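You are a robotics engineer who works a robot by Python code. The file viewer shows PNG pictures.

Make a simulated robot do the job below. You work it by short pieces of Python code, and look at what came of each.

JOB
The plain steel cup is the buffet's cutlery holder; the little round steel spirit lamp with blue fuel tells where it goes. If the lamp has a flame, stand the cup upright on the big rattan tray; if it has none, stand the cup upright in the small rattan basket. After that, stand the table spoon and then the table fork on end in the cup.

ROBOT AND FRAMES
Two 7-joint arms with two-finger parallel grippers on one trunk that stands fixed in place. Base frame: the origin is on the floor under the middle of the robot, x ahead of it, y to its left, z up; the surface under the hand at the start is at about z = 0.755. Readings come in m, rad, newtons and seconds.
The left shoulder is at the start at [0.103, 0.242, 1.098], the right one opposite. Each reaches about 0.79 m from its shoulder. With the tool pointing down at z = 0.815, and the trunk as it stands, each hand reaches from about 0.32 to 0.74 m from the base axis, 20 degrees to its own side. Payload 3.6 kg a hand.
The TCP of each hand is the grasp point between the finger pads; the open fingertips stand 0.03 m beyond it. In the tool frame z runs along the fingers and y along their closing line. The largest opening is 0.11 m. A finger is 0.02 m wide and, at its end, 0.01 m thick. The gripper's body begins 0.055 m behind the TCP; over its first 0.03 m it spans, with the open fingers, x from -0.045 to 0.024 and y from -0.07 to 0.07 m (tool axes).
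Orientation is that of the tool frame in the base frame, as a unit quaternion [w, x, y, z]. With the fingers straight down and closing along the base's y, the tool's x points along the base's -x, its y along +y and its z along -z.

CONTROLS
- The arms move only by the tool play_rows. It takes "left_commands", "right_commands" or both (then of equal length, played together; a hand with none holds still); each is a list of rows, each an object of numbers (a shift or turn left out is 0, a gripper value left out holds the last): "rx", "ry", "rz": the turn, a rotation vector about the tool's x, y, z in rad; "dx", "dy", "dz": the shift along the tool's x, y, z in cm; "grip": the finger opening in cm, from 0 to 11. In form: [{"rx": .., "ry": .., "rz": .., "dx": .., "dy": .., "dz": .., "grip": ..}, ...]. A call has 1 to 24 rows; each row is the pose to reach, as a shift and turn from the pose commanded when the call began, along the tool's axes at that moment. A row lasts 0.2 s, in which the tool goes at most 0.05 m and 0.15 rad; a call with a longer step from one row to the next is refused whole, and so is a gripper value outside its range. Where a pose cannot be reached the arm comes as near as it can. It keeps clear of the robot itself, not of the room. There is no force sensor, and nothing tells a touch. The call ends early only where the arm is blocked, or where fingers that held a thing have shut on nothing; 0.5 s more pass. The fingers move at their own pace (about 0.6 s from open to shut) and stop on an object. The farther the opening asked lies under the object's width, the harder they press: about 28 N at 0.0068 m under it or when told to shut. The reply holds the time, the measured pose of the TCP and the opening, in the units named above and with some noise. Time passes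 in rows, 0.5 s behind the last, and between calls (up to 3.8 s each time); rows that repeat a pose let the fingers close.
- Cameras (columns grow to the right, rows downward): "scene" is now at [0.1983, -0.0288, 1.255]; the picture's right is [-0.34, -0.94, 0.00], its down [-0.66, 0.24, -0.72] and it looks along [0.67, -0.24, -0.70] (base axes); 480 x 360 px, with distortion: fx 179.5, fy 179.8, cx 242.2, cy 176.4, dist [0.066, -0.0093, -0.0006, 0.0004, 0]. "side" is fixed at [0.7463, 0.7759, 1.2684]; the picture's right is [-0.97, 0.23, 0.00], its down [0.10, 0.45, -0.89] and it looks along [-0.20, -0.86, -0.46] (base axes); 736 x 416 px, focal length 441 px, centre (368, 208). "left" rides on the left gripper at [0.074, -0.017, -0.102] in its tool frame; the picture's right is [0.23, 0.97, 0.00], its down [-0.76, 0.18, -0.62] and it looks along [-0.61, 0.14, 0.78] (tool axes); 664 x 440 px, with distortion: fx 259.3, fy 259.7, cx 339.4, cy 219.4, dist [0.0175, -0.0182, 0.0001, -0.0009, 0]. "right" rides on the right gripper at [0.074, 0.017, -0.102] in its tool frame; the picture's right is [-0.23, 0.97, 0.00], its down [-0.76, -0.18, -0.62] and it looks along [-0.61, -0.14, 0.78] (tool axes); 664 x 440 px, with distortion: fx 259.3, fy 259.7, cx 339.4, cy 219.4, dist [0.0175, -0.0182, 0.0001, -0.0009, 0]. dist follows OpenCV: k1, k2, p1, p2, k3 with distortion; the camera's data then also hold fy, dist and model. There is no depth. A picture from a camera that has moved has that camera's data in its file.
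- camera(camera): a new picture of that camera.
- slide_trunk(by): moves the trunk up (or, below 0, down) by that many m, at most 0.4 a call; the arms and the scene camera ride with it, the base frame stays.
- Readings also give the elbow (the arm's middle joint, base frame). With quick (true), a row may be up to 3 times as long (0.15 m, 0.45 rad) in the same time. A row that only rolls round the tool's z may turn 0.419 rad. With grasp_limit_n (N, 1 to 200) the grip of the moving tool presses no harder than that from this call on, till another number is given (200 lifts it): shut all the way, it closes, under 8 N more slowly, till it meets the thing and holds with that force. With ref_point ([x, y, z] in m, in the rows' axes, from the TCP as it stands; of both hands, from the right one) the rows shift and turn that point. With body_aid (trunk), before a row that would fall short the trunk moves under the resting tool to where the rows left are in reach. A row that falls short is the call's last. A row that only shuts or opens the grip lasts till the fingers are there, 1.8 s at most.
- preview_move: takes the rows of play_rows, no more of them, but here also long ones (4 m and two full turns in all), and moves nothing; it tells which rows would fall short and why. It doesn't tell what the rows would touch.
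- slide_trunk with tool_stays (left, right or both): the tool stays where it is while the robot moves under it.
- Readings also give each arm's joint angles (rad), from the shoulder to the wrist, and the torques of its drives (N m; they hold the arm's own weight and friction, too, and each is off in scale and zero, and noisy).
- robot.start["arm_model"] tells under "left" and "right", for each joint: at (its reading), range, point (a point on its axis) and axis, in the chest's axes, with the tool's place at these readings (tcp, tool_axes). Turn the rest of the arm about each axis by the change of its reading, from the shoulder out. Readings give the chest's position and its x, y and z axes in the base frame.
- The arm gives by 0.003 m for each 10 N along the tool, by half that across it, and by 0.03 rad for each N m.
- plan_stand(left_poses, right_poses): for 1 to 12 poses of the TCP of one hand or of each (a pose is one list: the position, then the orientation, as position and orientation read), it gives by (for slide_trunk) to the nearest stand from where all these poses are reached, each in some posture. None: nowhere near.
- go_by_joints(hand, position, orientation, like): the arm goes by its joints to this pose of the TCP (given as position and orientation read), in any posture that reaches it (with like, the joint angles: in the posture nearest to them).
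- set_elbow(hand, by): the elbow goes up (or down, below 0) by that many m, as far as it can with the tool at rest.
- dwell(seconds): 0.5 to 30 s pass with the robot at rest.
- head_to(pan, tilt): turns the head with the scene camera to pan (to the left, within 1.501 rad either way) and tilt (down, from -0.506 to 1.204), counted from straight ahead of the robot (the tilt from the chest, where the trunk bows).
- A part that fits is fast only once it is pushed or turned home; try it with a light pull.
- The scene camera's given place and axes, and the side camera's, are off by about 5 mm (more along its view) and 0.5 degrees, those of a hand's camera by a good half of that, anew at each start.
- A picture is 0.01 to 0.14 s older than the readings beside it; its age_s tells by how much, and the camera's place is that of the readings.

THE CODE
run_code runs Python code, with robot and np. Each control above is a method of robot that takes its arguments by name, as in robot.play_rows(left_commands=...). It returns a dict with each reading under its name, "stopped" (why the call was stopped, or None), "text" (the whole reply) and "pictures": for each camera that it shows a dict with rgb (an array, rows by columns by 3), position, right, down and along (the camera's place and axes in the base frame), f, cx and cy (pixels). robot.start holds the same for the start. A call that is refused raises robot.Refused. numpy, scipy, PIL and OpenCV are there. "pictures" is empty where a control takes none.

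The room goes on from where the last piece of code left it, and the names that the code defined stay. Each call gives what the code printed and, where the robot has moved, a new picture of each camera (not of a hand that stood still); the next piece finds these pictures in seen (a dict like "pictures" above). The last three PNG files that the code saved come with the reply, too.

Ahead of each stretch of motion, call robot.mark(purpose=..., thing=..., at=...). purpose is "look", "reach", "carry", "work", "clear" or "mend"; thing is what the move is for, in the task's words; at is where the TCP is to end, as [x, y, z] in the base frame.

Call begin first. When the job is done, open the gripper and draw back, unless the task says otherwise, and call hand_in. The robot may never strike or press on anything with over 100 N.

Request:
begin()

```text
The code runs in /workdir/runs/start0.
time_s: 0.0
left_position: [0.4879, 0.1843, 1.0562]
left_orientation: [-0.001, -0.001, 1.0, 0.0]
left_grip_width: 0.1099
left_joint angles: [2.194, 0.721, -1.597, 1.813, 2.649, -2.135, 1.854]
left_joint torques: [14.42, -1.25, 5.51, -2.39, -0.03, 0.09, 0.06]
left_elbow: [0.3412, 0.4287, 1.1938]
right_position: [0.5099, -0.2569, 1.1198]
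right_orientation: [0.0, -0.001, 1.0, -0.001]
right_grip_width: 0.1098
right_joint angles: [2.402, 0.796, -1.733, 1.614, 2.833, -2.29, 1.672]
right_joint torques: [13.69, -2.55, 6.22, -2.77, 0.23, -0.05, 0.16]
right_elbow: [0.3027, -0.4449, 1.2285]
trunk travel left (down, up): [-0.216, 0.547]
chest position: [0.0847, 0.0004, 1.1019]
chest axes: [[0.9723, 0.0002, -0.2336], [-0.0002, 1.0, 0.0], [0.2336, 0.0, 0.9723]]
head pan, tilt: [-0.349, 0.771]
at 0 s; pictures: scene, right, left, side
```

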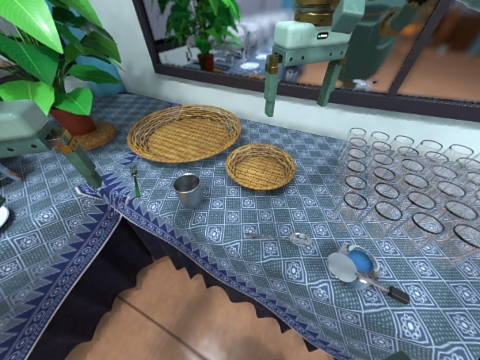

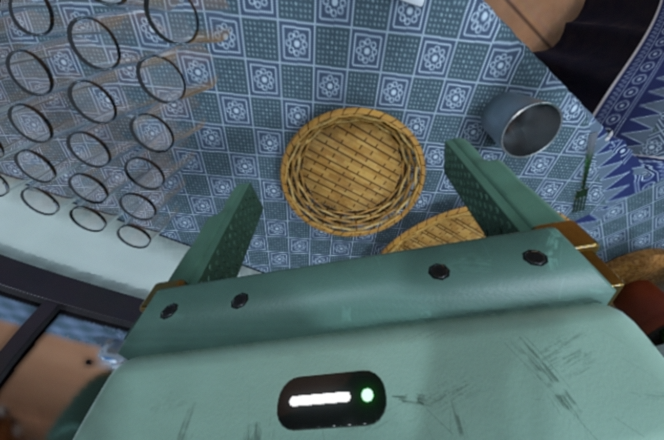

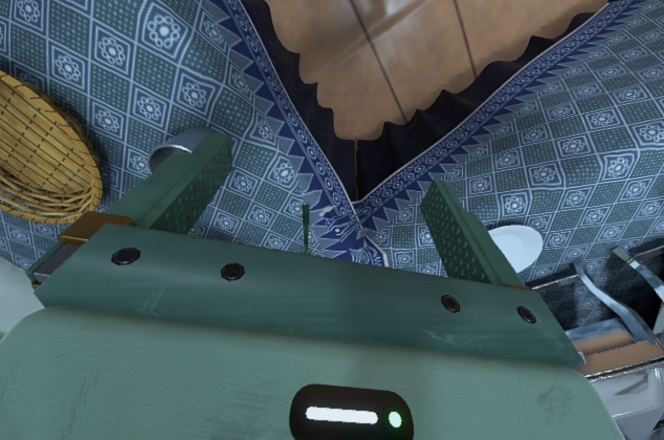

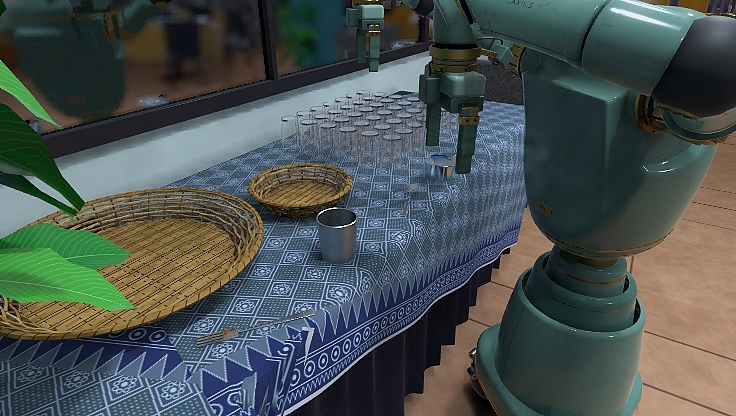

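```python
from PIL import Image
import cv2
S=robot.start
print(S.keys())
for k,p in S['pictures'].items():
    print(k,{a:(b if a!='rgb' else b.shape) for a,b in p.items()})
print(S['arm_model'])
def crop(p,box,s,name):
    im=Image.fromarray(p['rgb']).crop(box)
    im=im.resize((im.width*s,im.height*s),Image.BICUBIC); im.save(name)
P0=S['pictures']
crop(P0['scene'],(230,200,430,320),6,'a.png')
crop(P0['side'],(380,120,500,220),8,'b.png')
crop(P0['scene'],(100,90,310,230),6,'c.png')
```

```text
dict_keys(['stopped', 'text', 'time_s', 'left_position', 'left_orientation', 'left_grip_width', 'left_joint angles', 'left_joint torques', 'left_elbow', 'right_position', 'right_orientation', 'right_grip_width', 'right_joint angles', 'right_joint torques', 'right_elbow', 'trunk travel left (down, up)', 'chest position', 'chest axes', 'head pan, tilt', 'pictures', 'arm_model'])
scene {'position': array([ 0.1983, -0.0288,  1.255 ]), 'right': array([-3.413e-01, -9.400e-01,  2.000e-04]), 'down': array([-0.6562,  0.2381, -0.716 ]), 'along': array([ 0.673 , -0.2445, -0.6981]), 'f': 179.5, 'cx': 242.2, 'cy': 176.4, 'fy': 179.8, 'dist': array([ 0.066 , -0.0093, -0.0006,  0.0004,  0.    ]), 'model': 'radial', 'age_s': 0.02, 'rgb': (360, 480, 3)}
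right {'position': array([ 0.4358, -0.239 ,  1.2214]), 'right': array([ 2.242e-01,  9.745e-01, -4.000e-04]), 'down': array([ 0.7606, -0.1748,  0.6253]), 'along': array([ 0.6092, -0.1405, -0.7804]), 'f': 259.3, 'cx': 339.4, 'cy': 219.4, 'fy': 259.7, 'dist': array([ 0.0175, -0.0182,  0.0001, -0.0009,  0.    ]), 'model': 'radial', 'age_s': 0.025, 'rgb': (440, 664, 3)}
left {'position': array([0.4149, 0.1652, 1.1594]), 'right': array([-0.2291,  0.9735,  0.0022]), 'down': array([0.762 , 0.1778, 0.6227]), 'along': array([ 0.6057,  0.1444, -0.7825]), 'f': 259.3, 'cx': 339.4, 'cy': 219.4, 'fy': 259.7, 'dist': array([ 0.0175, -0.0182,  0.0001, -0.0009,  0.    ]), 'model': 'radial', 'age_s': 0.042, 'rgb': (440, 664, 3)}
side {'position': array([0.7463, 0.7759, 1.2684]), 'right': array([-0.9742,  0.2257,  0.    ]), 'down': array([ 0.1041,  0.4493, -0.8873]), 'along': array([-0.2003, -0.8644, -0.4612]), 'f': 440.9, 'cx': 368.0, 'cy': 208.0, 'age_s': 0.026, 'rgb': (416, 736, 3)}
{'left': {'at': [2.19423, 0.72065, -1.59698, 1.81427, 2.64941, -2.13506, 1.85424], 'range': [[-1.15192, 2.96706], [-0.40143, 2.56563], [-2.56563, 2.56563], [0.03491, 2.51327], [-2.86234, 2.86234], [-2.86234, 2.86234], [-3.00197, 3.00197]], 'point': [[0.0192, 0.1737, 0.0001], [0.0192, 0.2417, 0.0001], [0.0763, 0.3035, 0.0412], [0.2255, 0.4257, 0.1477], [0.2824, 0.3573, 0.1855], [0.3582, 0.1834, 0.2341], [0.371, 0.1834, 0.1806]], 'axis': [[0.0, -1.0, 0.0], [-0.5843, 0.0, 0.8115], [-0.6097, -0.6599, -0.439], [0.5701, 0.0196, -0.8213], [-0.3874, 0.888, -0.2477], [-0.9253, 0.2412, 0.2926], [-0.2331, -0.0002, 0.9725]], 'slides': [False, False, False, False, False, False, False], 'tcp': [0.4025, 0.1834, 0.0493], 'tool_axes': [[-0.9725, -0.0011, -0.2331], [-0.0011, 1.0, 0.0], [0.2331, 0.0002, -0.9725]]}, 'right': {'at':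 [2.40157, 0.79622, -1.73329, 1.6153, 2.83302, -2.29057, 1.6715], 'range': [[-1.15192, 2.96706], [-0.40143, 2.56563], [-2.56563, 2.56563], [0.03491, 2.51327], [-2.86234, 2.86234], [-2.86234, 2.86234], [-3.00197, 3.00197]], 'point': [[0.0192, -0.1736, 0.0001], [0.0192, -0.2417, 0.0001], [0.0633, -0.3086, 0.0485], [0.1836, -0.4445, 0.1734], [0.2509, -0.398, 0.2248], [0.3632, -0.2567, 0.301], [0.3761, -0.2568, 0.2475]], 'axis': [[0.0, -1.0, 0.0], [0.7389, 0.0, -0.6738], [0.4713, -0.7147, 0.5169], [-0.6513, 0.1132, 0.7503], [0.5732, 0.7213, 0.3887], [0.9548, 0.0877, -0.284], [0.2349, -0.0012, -0.972]], 'slides': [False, False, False, False, False, False, False], 'tcp': [0.4078, -0.2569, 0.1163], 'tool_axes': [[-0.972, -0.0015, -0.2349], [-0.0011, 1.0, -0.0015], [0.2349, -0.0012, -0.972]]}}
at 0 s; pictures: a.png, b.png, c.png
```

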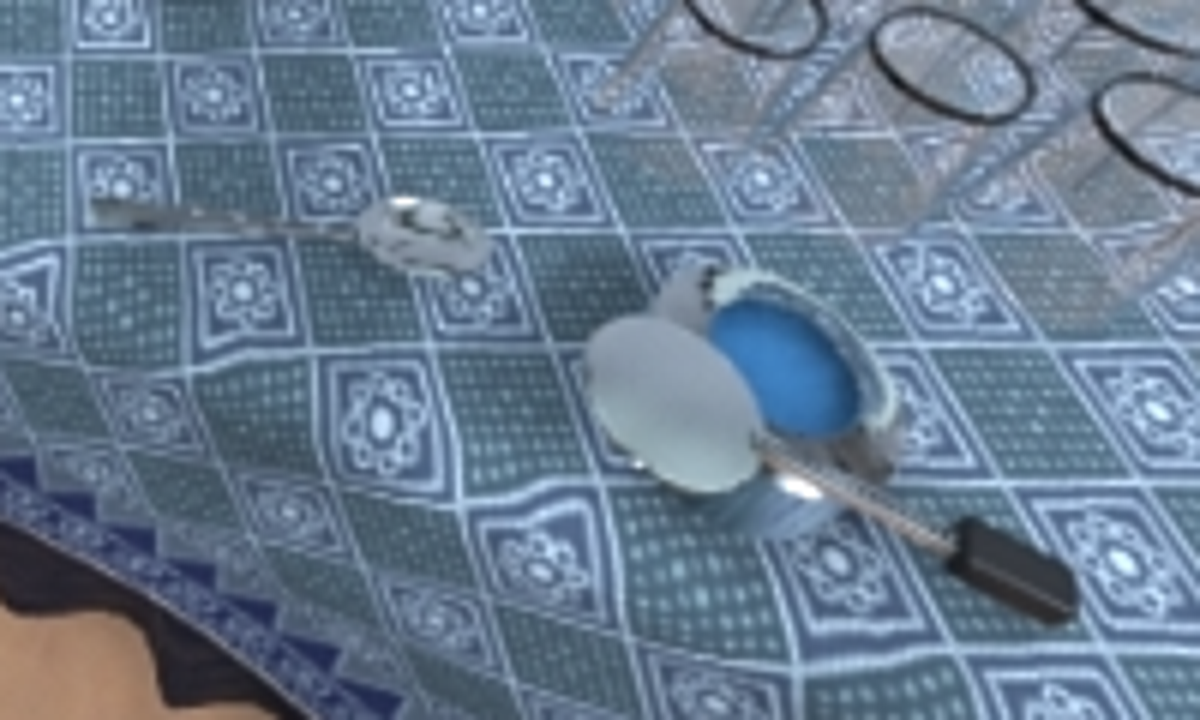

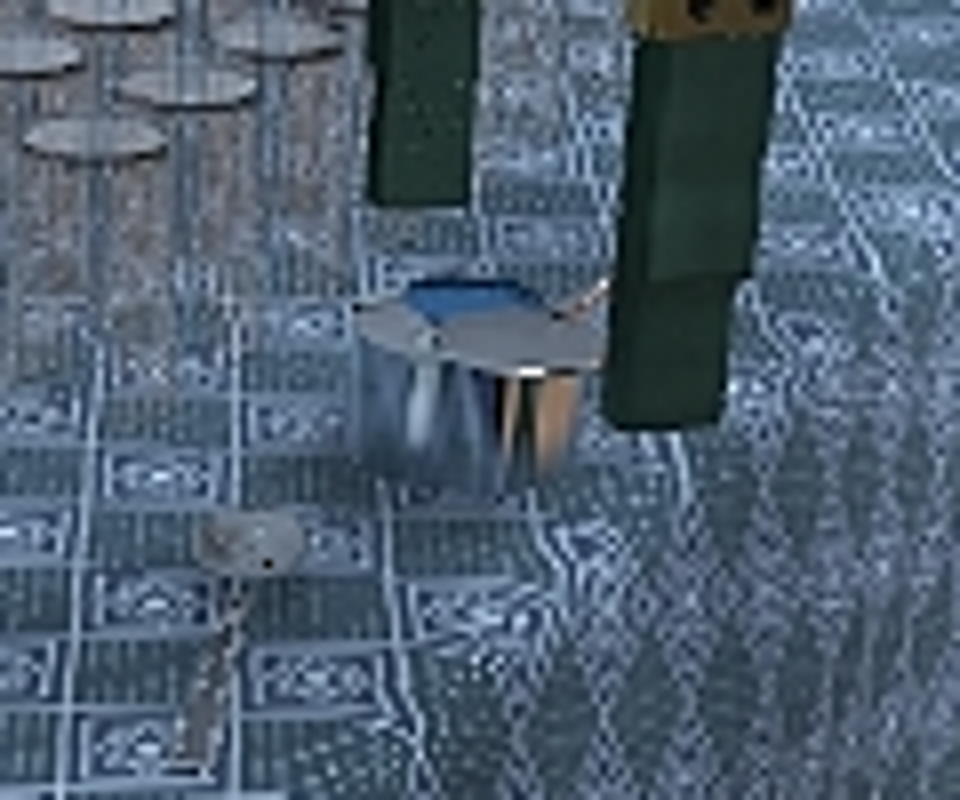

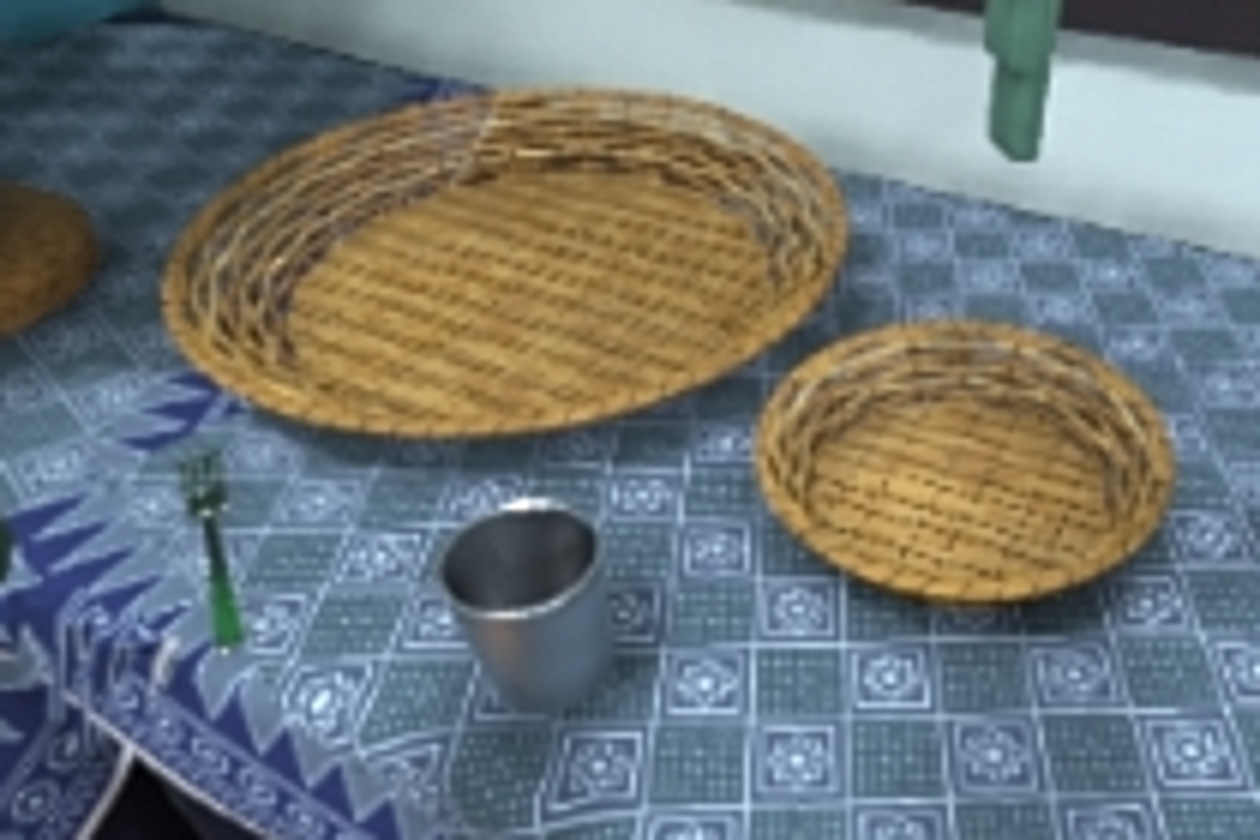

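```python
from scipy.spatial.transform import Rotation as Rot
def ray(p,u,v):
    K=np.array([[p['f'],0,p['cx']],[0,p.get('fy',p['f']),p['cy']],[0,0,1]])
    d=np.array(p.get('dist',np.zeros(5)),float)
    x,y=cv2.undistortPoints(np.array([[[u,v]]],float),K,d)[0,0]
    r=p['along']+x*p['right']+y*p['down']
    return np.array(p['position']),r/np.linalg.norm(r)
def onz(p,u,v,z):
    o,r=ray(p,u,v); return o+r*(z-o[2])/r[2]
def proj(p,X):
    X=np.atleast_2d(X)-p['position']
    c=np.stack([X@p['right'],X@p['down'],X@p['along']],1)
    K=np.array([[p['f'],0,p['cx']],[0,p.get('fy',p['f']),p['cy']],[0,0,1]])
    d=np.array(p.get('dist',np.zeros(5)),float)
    return cv2.projectPoints(c,np.zeros(3),np.zeros(3),K,d)[0][:,0]
def tri(obs):
    A=np.zeros((3,3));b=np.zeros(3)
    rs=[ray(*o) for o in obs]
    for o,r in rs:
        M=np.eye(3)-np.outer(r,r);A+=M;b+=M@o
    X=np.linalg.solve(A,b)
    return X,[round(float(np.linalg.norm(np.cross(X-o,r))),4) for o,r in rs]
def avg(cam,n=8):
    ps=[robot.camera(camera=cam)['pictures'][cam] for i in range(n)]
    p=dict(ps[0]); st=np.stack([q['rgb'] for q in ps]).astype(float)
    p['rgb']=st.mean(0).round().astype(np.uint8); p['stack']=st
    return p
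A={c:avg(c) for c in ['scene','side','right','left']}
def crop(p,box,s,name=None):
    im=Image.fromarray(p['rgb']).crop(box)
    im=im.resize((im.width*s,im.height*s),Image.BICUBIC)
    if name: im.save(name)
    return im
row=np.concatenate([A['side']['stack'][i,125:195,410:470] for i in range(6)],1).astype(np.uint8)
row2=np.concatenate([A['scene']['stack'][i,225:295,325:385] for i in range(6)],1).astype(np.uint8)
Image.fromarray(np.concatenate([row,row2],0)).resize((1440,560),Image.BICUBIC).save('a.png')
crop(A['side'],(170,150,420,370),5,'b.png')
crop(A['right'],(440,50,660,260),5,'c.png')
print(robot.camera(camera='side')['time_s'] if 'time_s' in robot.camera(camera='side') else '')
```

```text
at 0 s; pictures: a.png, b.png, c.png
```

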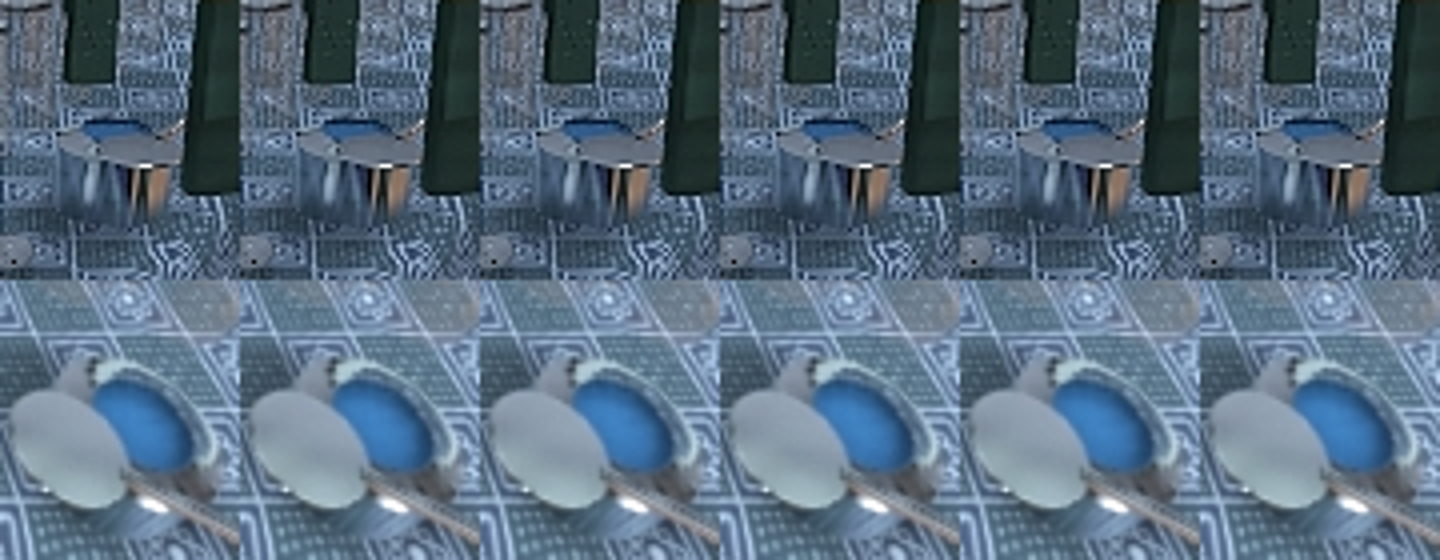

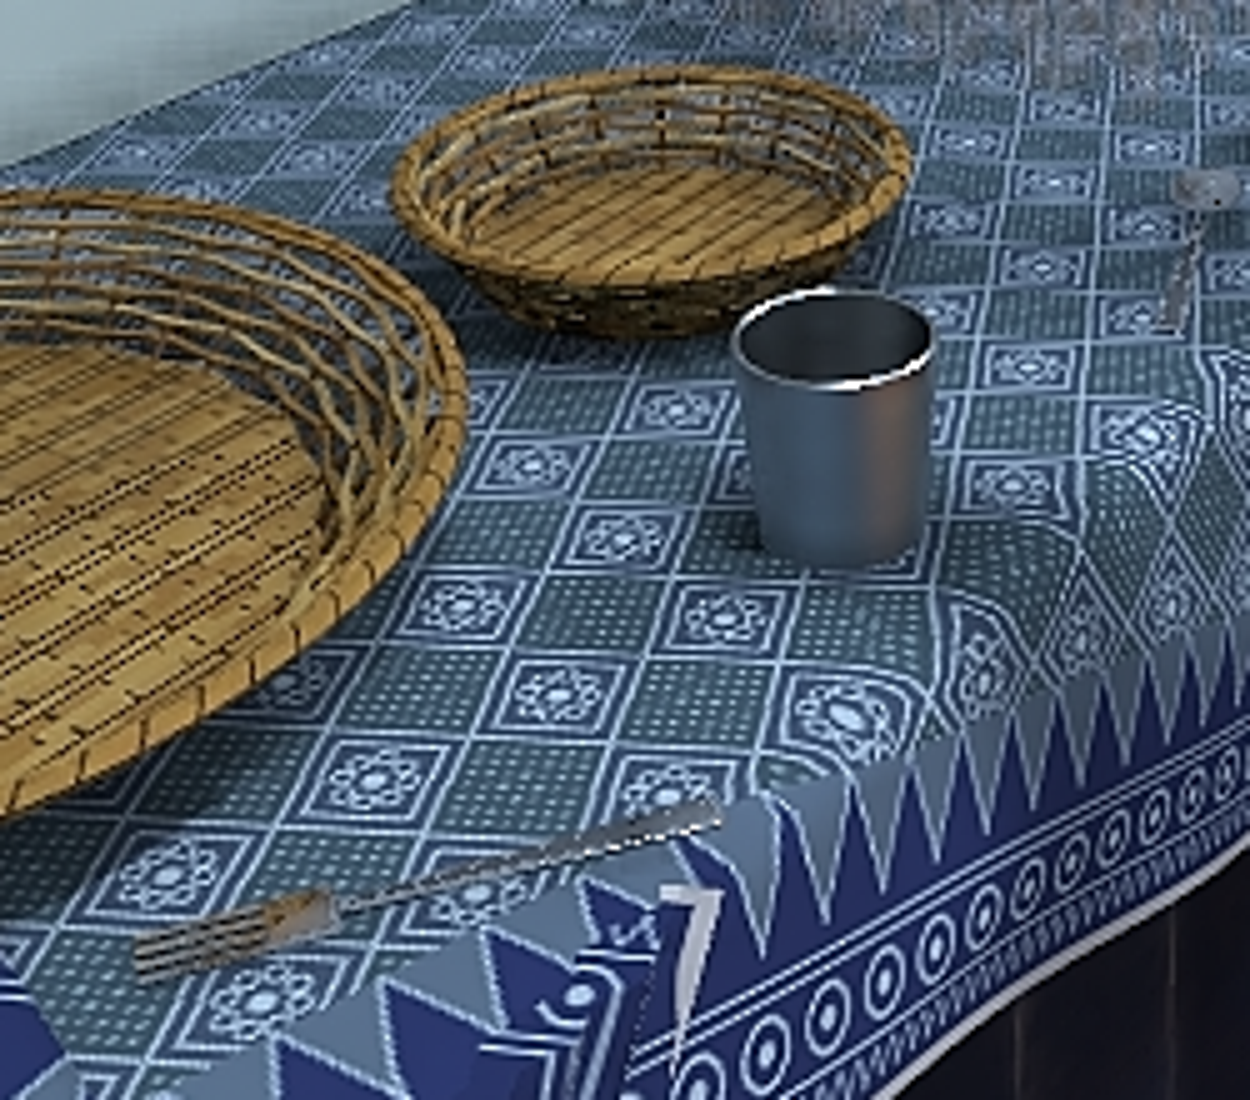

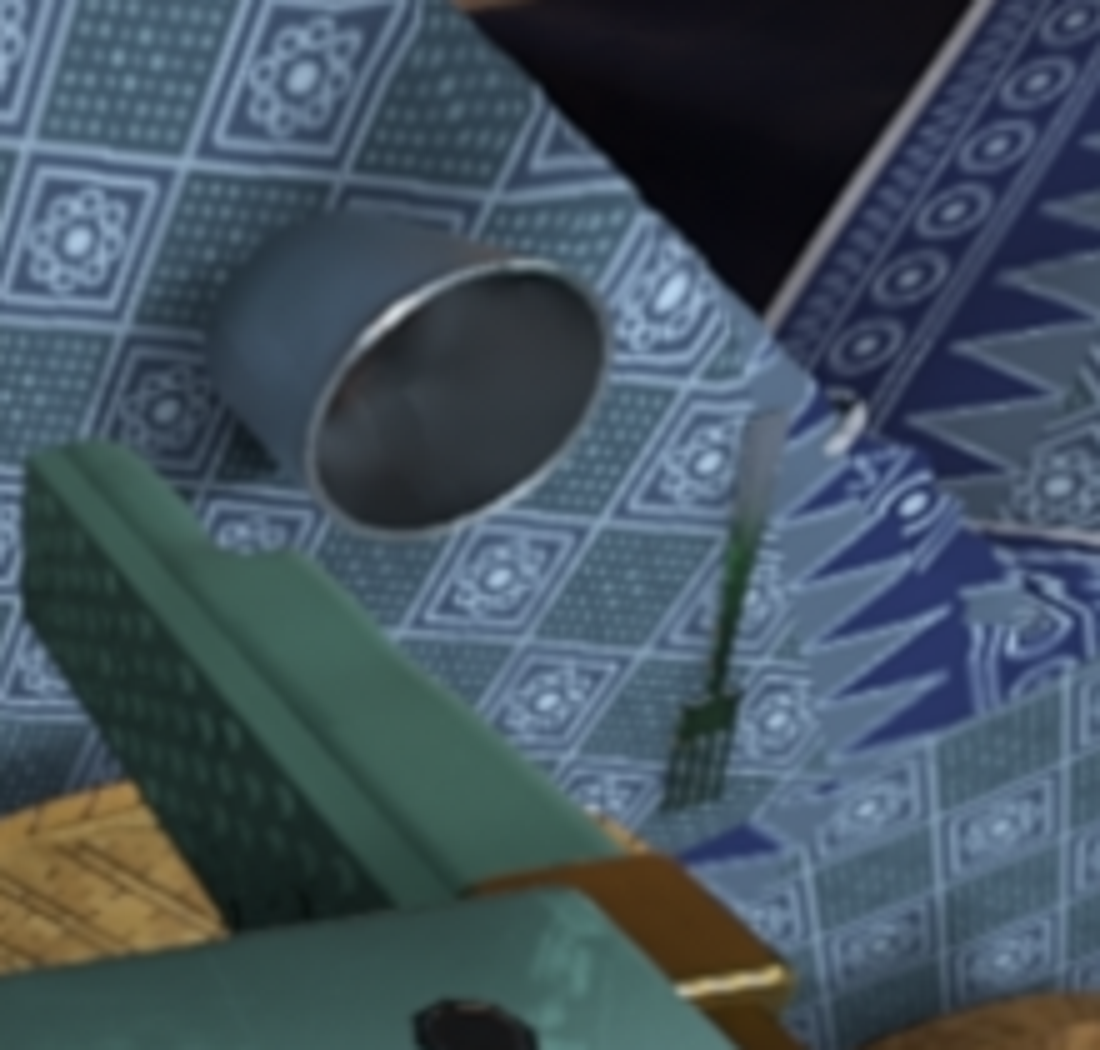

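```python
from scipy.optimize import least_squares
def cp(box,s,pts): return [(box[0]+(x+.5)/s-.5,box[1]+(y+.5)/s-.5) for x,y in pts]
bs=(170,150);br=(440,50);bc=(100,90)
def fitcircle(obs,x0):
    def f(x):
        r=[]
        for p,pts in obs:
            th=np.linspace(0,2*np.pi,721)
            uv=proj(p,np.stack([x[0]+x[3]*np.cos(th),x[1]+x[3]*np.sin(th),np.full_like(th,x[2])],1))
            for q in pts: r.append(np.linalg.norm(uv-q,axis=1).min())
        return np.array(r)
    s=least_squares(f,x0,diff_step=1e-4,x_scale=0.01);return s.x,np.round(s.fun,2)
obs=[(A['side'],cp(bs,5,[(732,342),(938,340),(835,288),(835,391),(770,378),(900,378),(770,300),(900,300)])),
(A['right'],cp(br,5,[(305,460),(610,340),(520,258),(395,540),(380,318),(540,478)])),
(A['scene'],cp(bc,6,[(440,570),(603,548),(530,500),(510,618)]))]
print('cup rim',fitcircle(obs,[.5,0,.84,.037]))
for o in obs:
    for z in (.83,.84,.85):
        X=np.array([onz(o[0],*q,z) for q in o[1]])
        s=least_squares(lambda x:np.hypot(X[:,0]-x[0],X[:,1]-x[1])-x[2],[*X.mean(0)[:2],.03]);print(z,s.x.round(4))
obs=[(A['side'],cp(bs,5,[(390,190),(915,165),(680,64),(630,290)])),
(A['right'],[(280,172),(426,170),(355,106),(350,237)]),
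(A['scene'],cp(bc,6,[(755,460),(1175,470),(955,320),(970,603)]))]
print('basket rim',fitcircle(obs,[.6,-.2,.8,.11]))
print('fork end',tri([(A['side'],*cp(bs,5,[(718,812)])[0]),(A['right'],*cp(br,5,[(768,412)])[0]),(A['scene'],*cp(bc,6,[(230,648)])[0]),(A['left'],305.5,204)]))
print('fork tip',tri([(A['side'],*cp(bs,5,[(135,962)])[0]),(A['right'],*cp(br,5,[(690,805)])[0]),(A['scene'],*cp(bc,6,[(198,453)])[0])]))
print('fork neck',tri([(A['side'],*cp(bs,5,[(335,908)])[0]),(A['right'],*cp(br,5,[(713,700)])[0]),(A['scene'],*cp(bc,6,[(208,515)])[0])]))
print('spoon end',tri([(A['side'],*cp((380,120),8,[(195,765)])[0]),(A['scene'],*cp((230,200),6,[(92,210)])[0])]))
print('spoon tip',tri([(A['side'],*cp((380,120),8,[(258,510)])[0]),(A['scene'],*cp((230,200),6,[(492,245)])[0])]))
print('spoon neck',tri([(A['side'],*cp((380,120),8,[(243,577)])[0]),(A['scene'],*cp((230,200),6,[(358,232)])[0])]))
print('lamp',onz(A['scene'],361,261,.80),onz(A['scene'],400,295,.81))
def ortho(p,x0,x1,y0,y1,z,res=0.001):
    xs=np.arange(x1,x0,-res);ys=np.arange(y1,y0,-res)
    X,Y=np.meshgrid(xs,ys,indexing='ij')
    W=np.stack([X.ravel(),Y.ravel(),np.full(X.size,z)],1)-p['position']
    c=np.stack([W@p['right'],W@p['down'],W@p['along']],1)
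    x=c[:,0]/c[:,2];y=c[:,1]/c[:,2];d=p.get('dist',np.zeros(5));r2=x*x+y*y
    k=1+d[0]*r2+d[1]*r2*r2
    xd=x*k+2*d[2]*x*y+d[3]*(r2+2*x*x);yd=y*k+d[2]*(r2+2*y*y)+2*d[3]*x*y
    u=(p['f']*xd+p['cx']);v=(p.get('fy',p['f'])*yd+p['cy'])
    bad=(c[:,2]<=0)|(r2>3.2);u[bad]=-10
    return cv2.remap(p['rgb'],u.reshape(X.shape).astype(np.float32),v.reshape(X.shape).astype(np.float32),cv2.INTER_CUBIC)
for c,n in zip(['scene','side','right'],'abc'):
    Image.fromarray(ortho(A[c],0.1,1.0,-0.7,0.5,.755)).save(n+'.png')
```

```text
cup rim (array([ 0.63237021,  0.00292179,  0.84327759, -0.04149183]), array([0.29, 0.19, 0.3 , 0.54, 0.32, 0.56, 0.38, 0.22, 0.49, 0.19, 0.09,
       0.21, 0.28, 0.34, 0.77, 0.73, 0.05, 0.75]))
0.83 [ 0.6284 -0.021   0.0434]
0.84 [ 0.6311 -0.0028  0.0424]
0.85 [0.6338 0.0154 0.0414]
0.83 [0.6396 0.0118 0.0429]
0.84 [0.6344 0.0054 0.0418]
0.85 [ 0.6292 -0.001   0.0407]
0.83 [0.6444 0.0019 0.0436]
0.84 [0.6339 0.0012 0.0426]
0.85 [6.234e-01 4.000e-04 4.160e-02]
basket rim (array([ 0.68156676, -0.27166175,  0.80376713,  0.13393592]), array([0.74, 0.06, 0.9 , 1.11, 1.14, 0.1 , 0.3 , 1.02, 1.36, 1.61, 0.58,
       1.28]))
fork end (array([0.70450826, 0.17218242, 0.75571852]), [0.0015, 0.0005, 0.0024, 0.0038])
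fork tip (array([0.89450671, 0.20241659, 0.75620394]), [0.0015, 0.0007, 0.0021])
fork neck (array([0.83281197, 0.19319016, 0.75546778]), [0.0004, 0.0023, 0.0022])
spoon end (array([ 0.44561342, -0.12761727,  0.75498128]), [0.0013, 0.0013])
spoon tip (array([ 0.36634393, -0.30480964,  0.75352786]), [0.0027, 0.0027])
spoon neck (array([ 0.39141586, -0.24553363,  0.75756311]), [0.0024, 0.0024])
lamp [ 0.26823379 -0.35616475  0.8       ] [ 0.19106967 -0.36932624  0.81      ]
at 0 s; pictures: a.png, b.png, c.png
```

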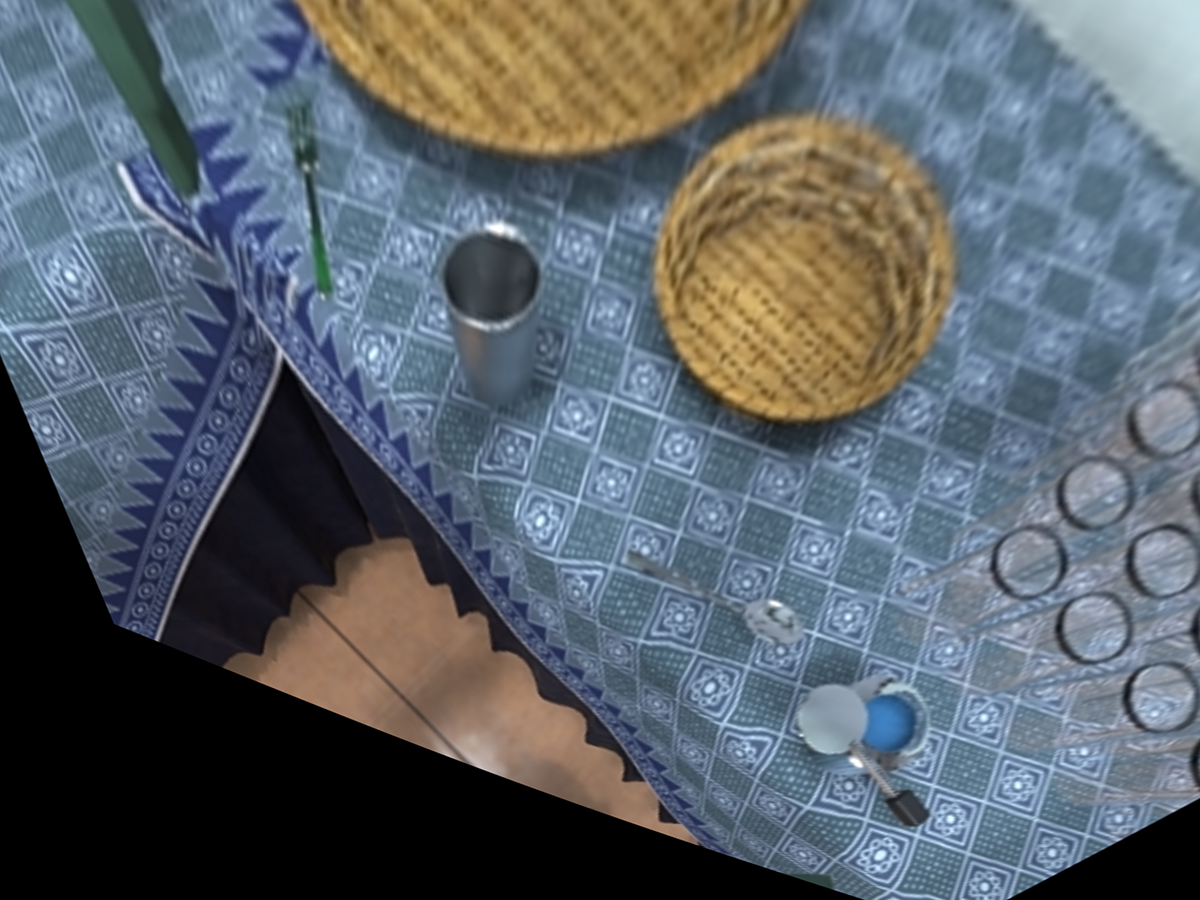

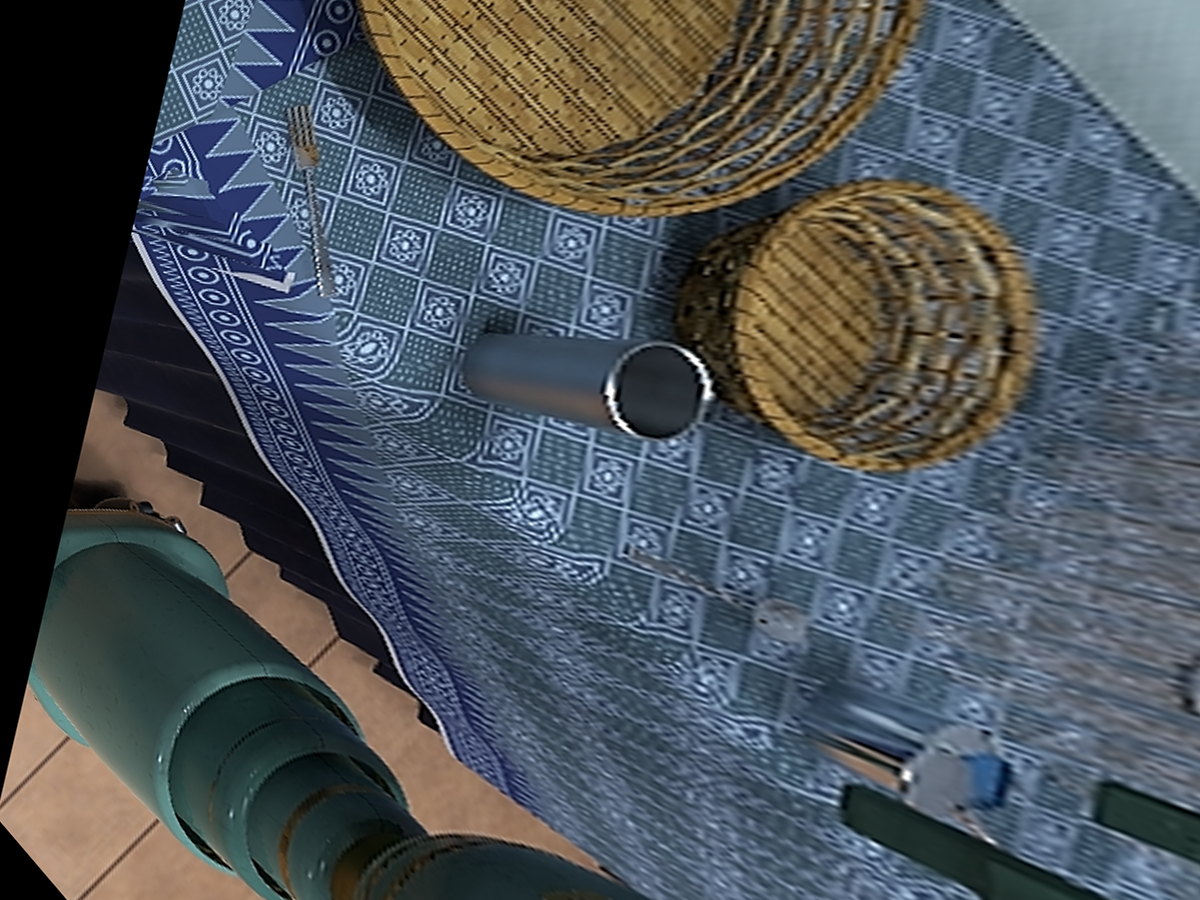

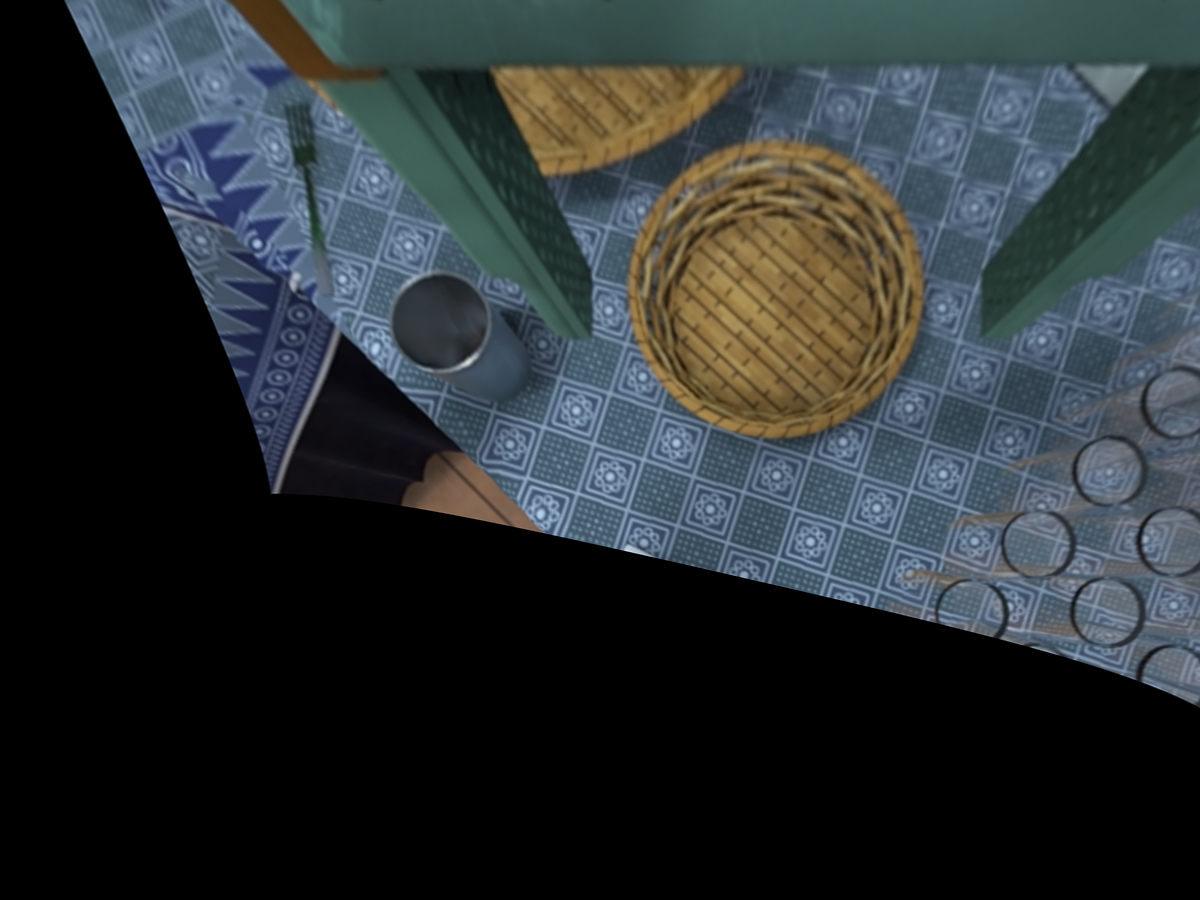

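```python
def q2R(q): return Rot.from_quat([q[1],q[2],q[3],q[0]]).as_matrix()
def R2q(R):
    q=Rot.from_matrix(R).as_quat();return [float(q[3]),float(q[0]),float(q[1]),float(q[2])]
def unit(v): v=np.array(v,float);return v/np.linalg.norm(v)
def frame(z,x):
    z=unit(z);x=np.array(x,float);x=unit(x-z*(x@z));return np.stack([x,np.cross(z,x),z],1)
def az(a): return np.array([np.cos(np.radians(a)),np.sin(np.radians(a)),0])
Z=np.array([0,0,1.]);sd=lambda a:np.sin(np.radians(a));cd=lambda a:np.cos(np.radians(a))
def pose(p,R): return [float(v) for v in p]+R2q(R)
fe=np.array([.7045,.172,.757]);fd=unit([.19,.030,0])
se=np.array([.4456,-.1276,.757]);sdir=unit([.3663-.4456,-.3048+.1276,0])
for al in (0,10,15,20,25,30):
    z=-Z*cd(al)+fd*sd(al);R=frame(z,-fd);p=fe+fd*.045-z*.03+Z*.002
    print(al,robot.plan_stand(left_poses=[pose(p,R)])['text'])
for a in (-45,-60,-75):
  for pit in (5,20,35):
    z=az(a)*cd(pit)-Z*sd(pit);R=frame(z,Z);p=np.array([.675,-.265,1.0])-z*.03
    print(a,pit,robot.plan_stand(left_poses=[pose(p,R),pose(p-Z*.095,R)])['text'])
D=frame(-Z,[-1,0,0])
print(robot.plan_stand(right_poses=[pose([.632,.003,.828],D),pose([.68,-.27,.835],D)])['text'])
```

```text
0 by: -0.2
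10 by: -0.2
15 by: -0.2
20 by: -0.2
25 by: -0.2
30 by: -0.2
-45 5 by: -0.1
-45 20 by: -0.1
-45 35 by: None
-60 5 by: -0.1
-60 20 by: -0.1
-60 35 by: None
-75 5 by: -0.1
-75 20 by: -0.1
-75 35 by: None
by: -0.2
at 0 s; pictures: scene, side
```

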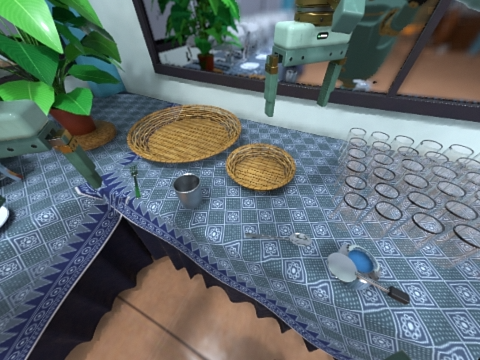

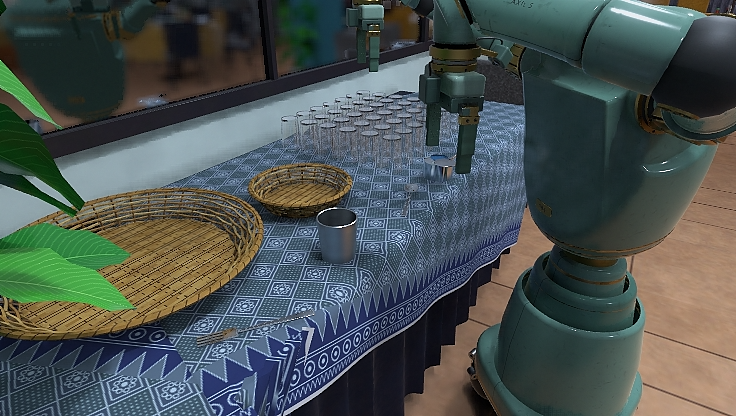

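```python
def row(p0,R0,p,R,grip=None):
    d=R0.T@(np.array(p)-p0)*100;r=Rot.from_matrix(R0.T@R).as_rotvec()
    o=dict(dx=float(d[0]),dy=float(d[1]),dz=float(d[2]),rx=float(r[0]),ry=float(r[1]),rz=float(r[2]))
    if grip is not None:o['grip']=float(grip)
    return o
CMD={h:(np.array(S[h+'_position']),q2R(S[h+'_orientation'])) for h in('left','right')}
def prev(h,poses):
    return robot.preview_move(**{h+'_commands':[row(*CMD[h],p,R) for p,R in poses]})['text']
print(prev('right',[([.632,.003,.92],D),([.632,.003,.828],D),([.632,.003,.91],D),([.67,-.265,.91],D),([.67,-.265,.835],D)]))
for al in (0,10,20,30):
    z=-Z*cd(al)+fd*sd(al);R=frame(z,-fd);p=fe+fd*.04-z*.03+Z*.002
    print(al,prev('left',[(p+Z*.08,R),(p,R)]))
AM=S['arm_model']
def fk(h,q,chest=None,full=False):
    m=AM[h];T=np.eye(4);pts=[]
    for i in range(7):
        a=unit(m['axis'][i]);c=np.array(m['point'][i]);pts.append(T[:3,:3]@c+T[:3,3])
        M=np.eye(4);M[:3,:3]=Rot.from_rotvec(a*(q[i]-m['at'][i])).as_matrix();M[:3,3]=c-M[:3,:3]@c;T=T@M
    p=T[:3,:3]@np.array(m['tcp'])+T[:3,3];R=T[:3,:3]@np.array(m['tool_axes']).T
    cp_,cR=chest
    if full:return cp_+cR@p,cR@R,np.array([cp_+cR@x for x in pts])
    return cp_+cR@p,cR@R
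def chest_of(r):return np.array(r['chest position']),np.array(r['chest axes']).T
C0=chest_of(S)
for h in('left','right'):print(fk(h,S[h+'_joint angles'],C0,True))
crop(A['side'],(400,0,736,416),3,'a.png')
```

```text
every row is in reach
0 left hand would fall short: row 1, 2 (row 1: the arm is stretched; short by 0.051 m and 0.017 rad; the last pose is in reach with the trunk moved by -0.2 m; with body_aid the robot looks for a place from which the rows are in reach)
10 left hand would fall short: row 1, 2 (row 1: the arm is stretched; short by 0.007 m and 0.0 rad; the last pose is in reach with the trunk moved by -0.15 m; with body_aid the robot looks for a place from which the rows are in reach)
20 every row is in reach
30 every row is in reach
(array([0.48789595, 0.1841404 , 1.05583894]), array([[-1.00001105e+00, -2.63432936e-03, -4.01587225e-04],
       [-2.65918452e-03,  9.99997159e-01, -2.04325594e-04],
       [ 4.02474948e-04, -1.93567698e-04, -1.00001396e+00]]), array([[0.10335678, 0.17410384, 1.09751211],
       [0.10334318, 0.24210384, 1.09751211],
       [0.1684362 , 0.30393988, 1.12411192],
       [0.33833372, 0.42623388, 1.19275293],
       [0.40260986, 0.35795602, 1.21623956],
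       [0.48796733, 0.18421723, 1.24586845],
       [0.48792241, 0.18419495, 1.19086032]]))
(array([ 0.50863731, -0.25637915,  1.12011569]), array([[-9.99948102e-01,  1.97999353e-05,  2.08214732e-03],
       [-5.31839355e-05,  1.00000175e+00, -3.60801760e-05],
       [-2.08394323e-03, -8.23571452e-05, -9.99947679e-01]]), array([[ 0.10342624, -0.17319616,  1.09751211],
       [ 0.10343986, -0.24129616,  1.09751211],
       [ 0.15763427, -0.30817294,  1.13430123],
       [ 0.30378648, -0.44400978,  1.2277265 ],
       [ 0.38123262, -0.39758412,  1.26207193],
       [ 0.50827644, -0.25640035,  1.31011795],
       [ 0.50836265, -0.25643627,  1.25508643]]))
at 0 s; pictures: scene, side, a.png
```

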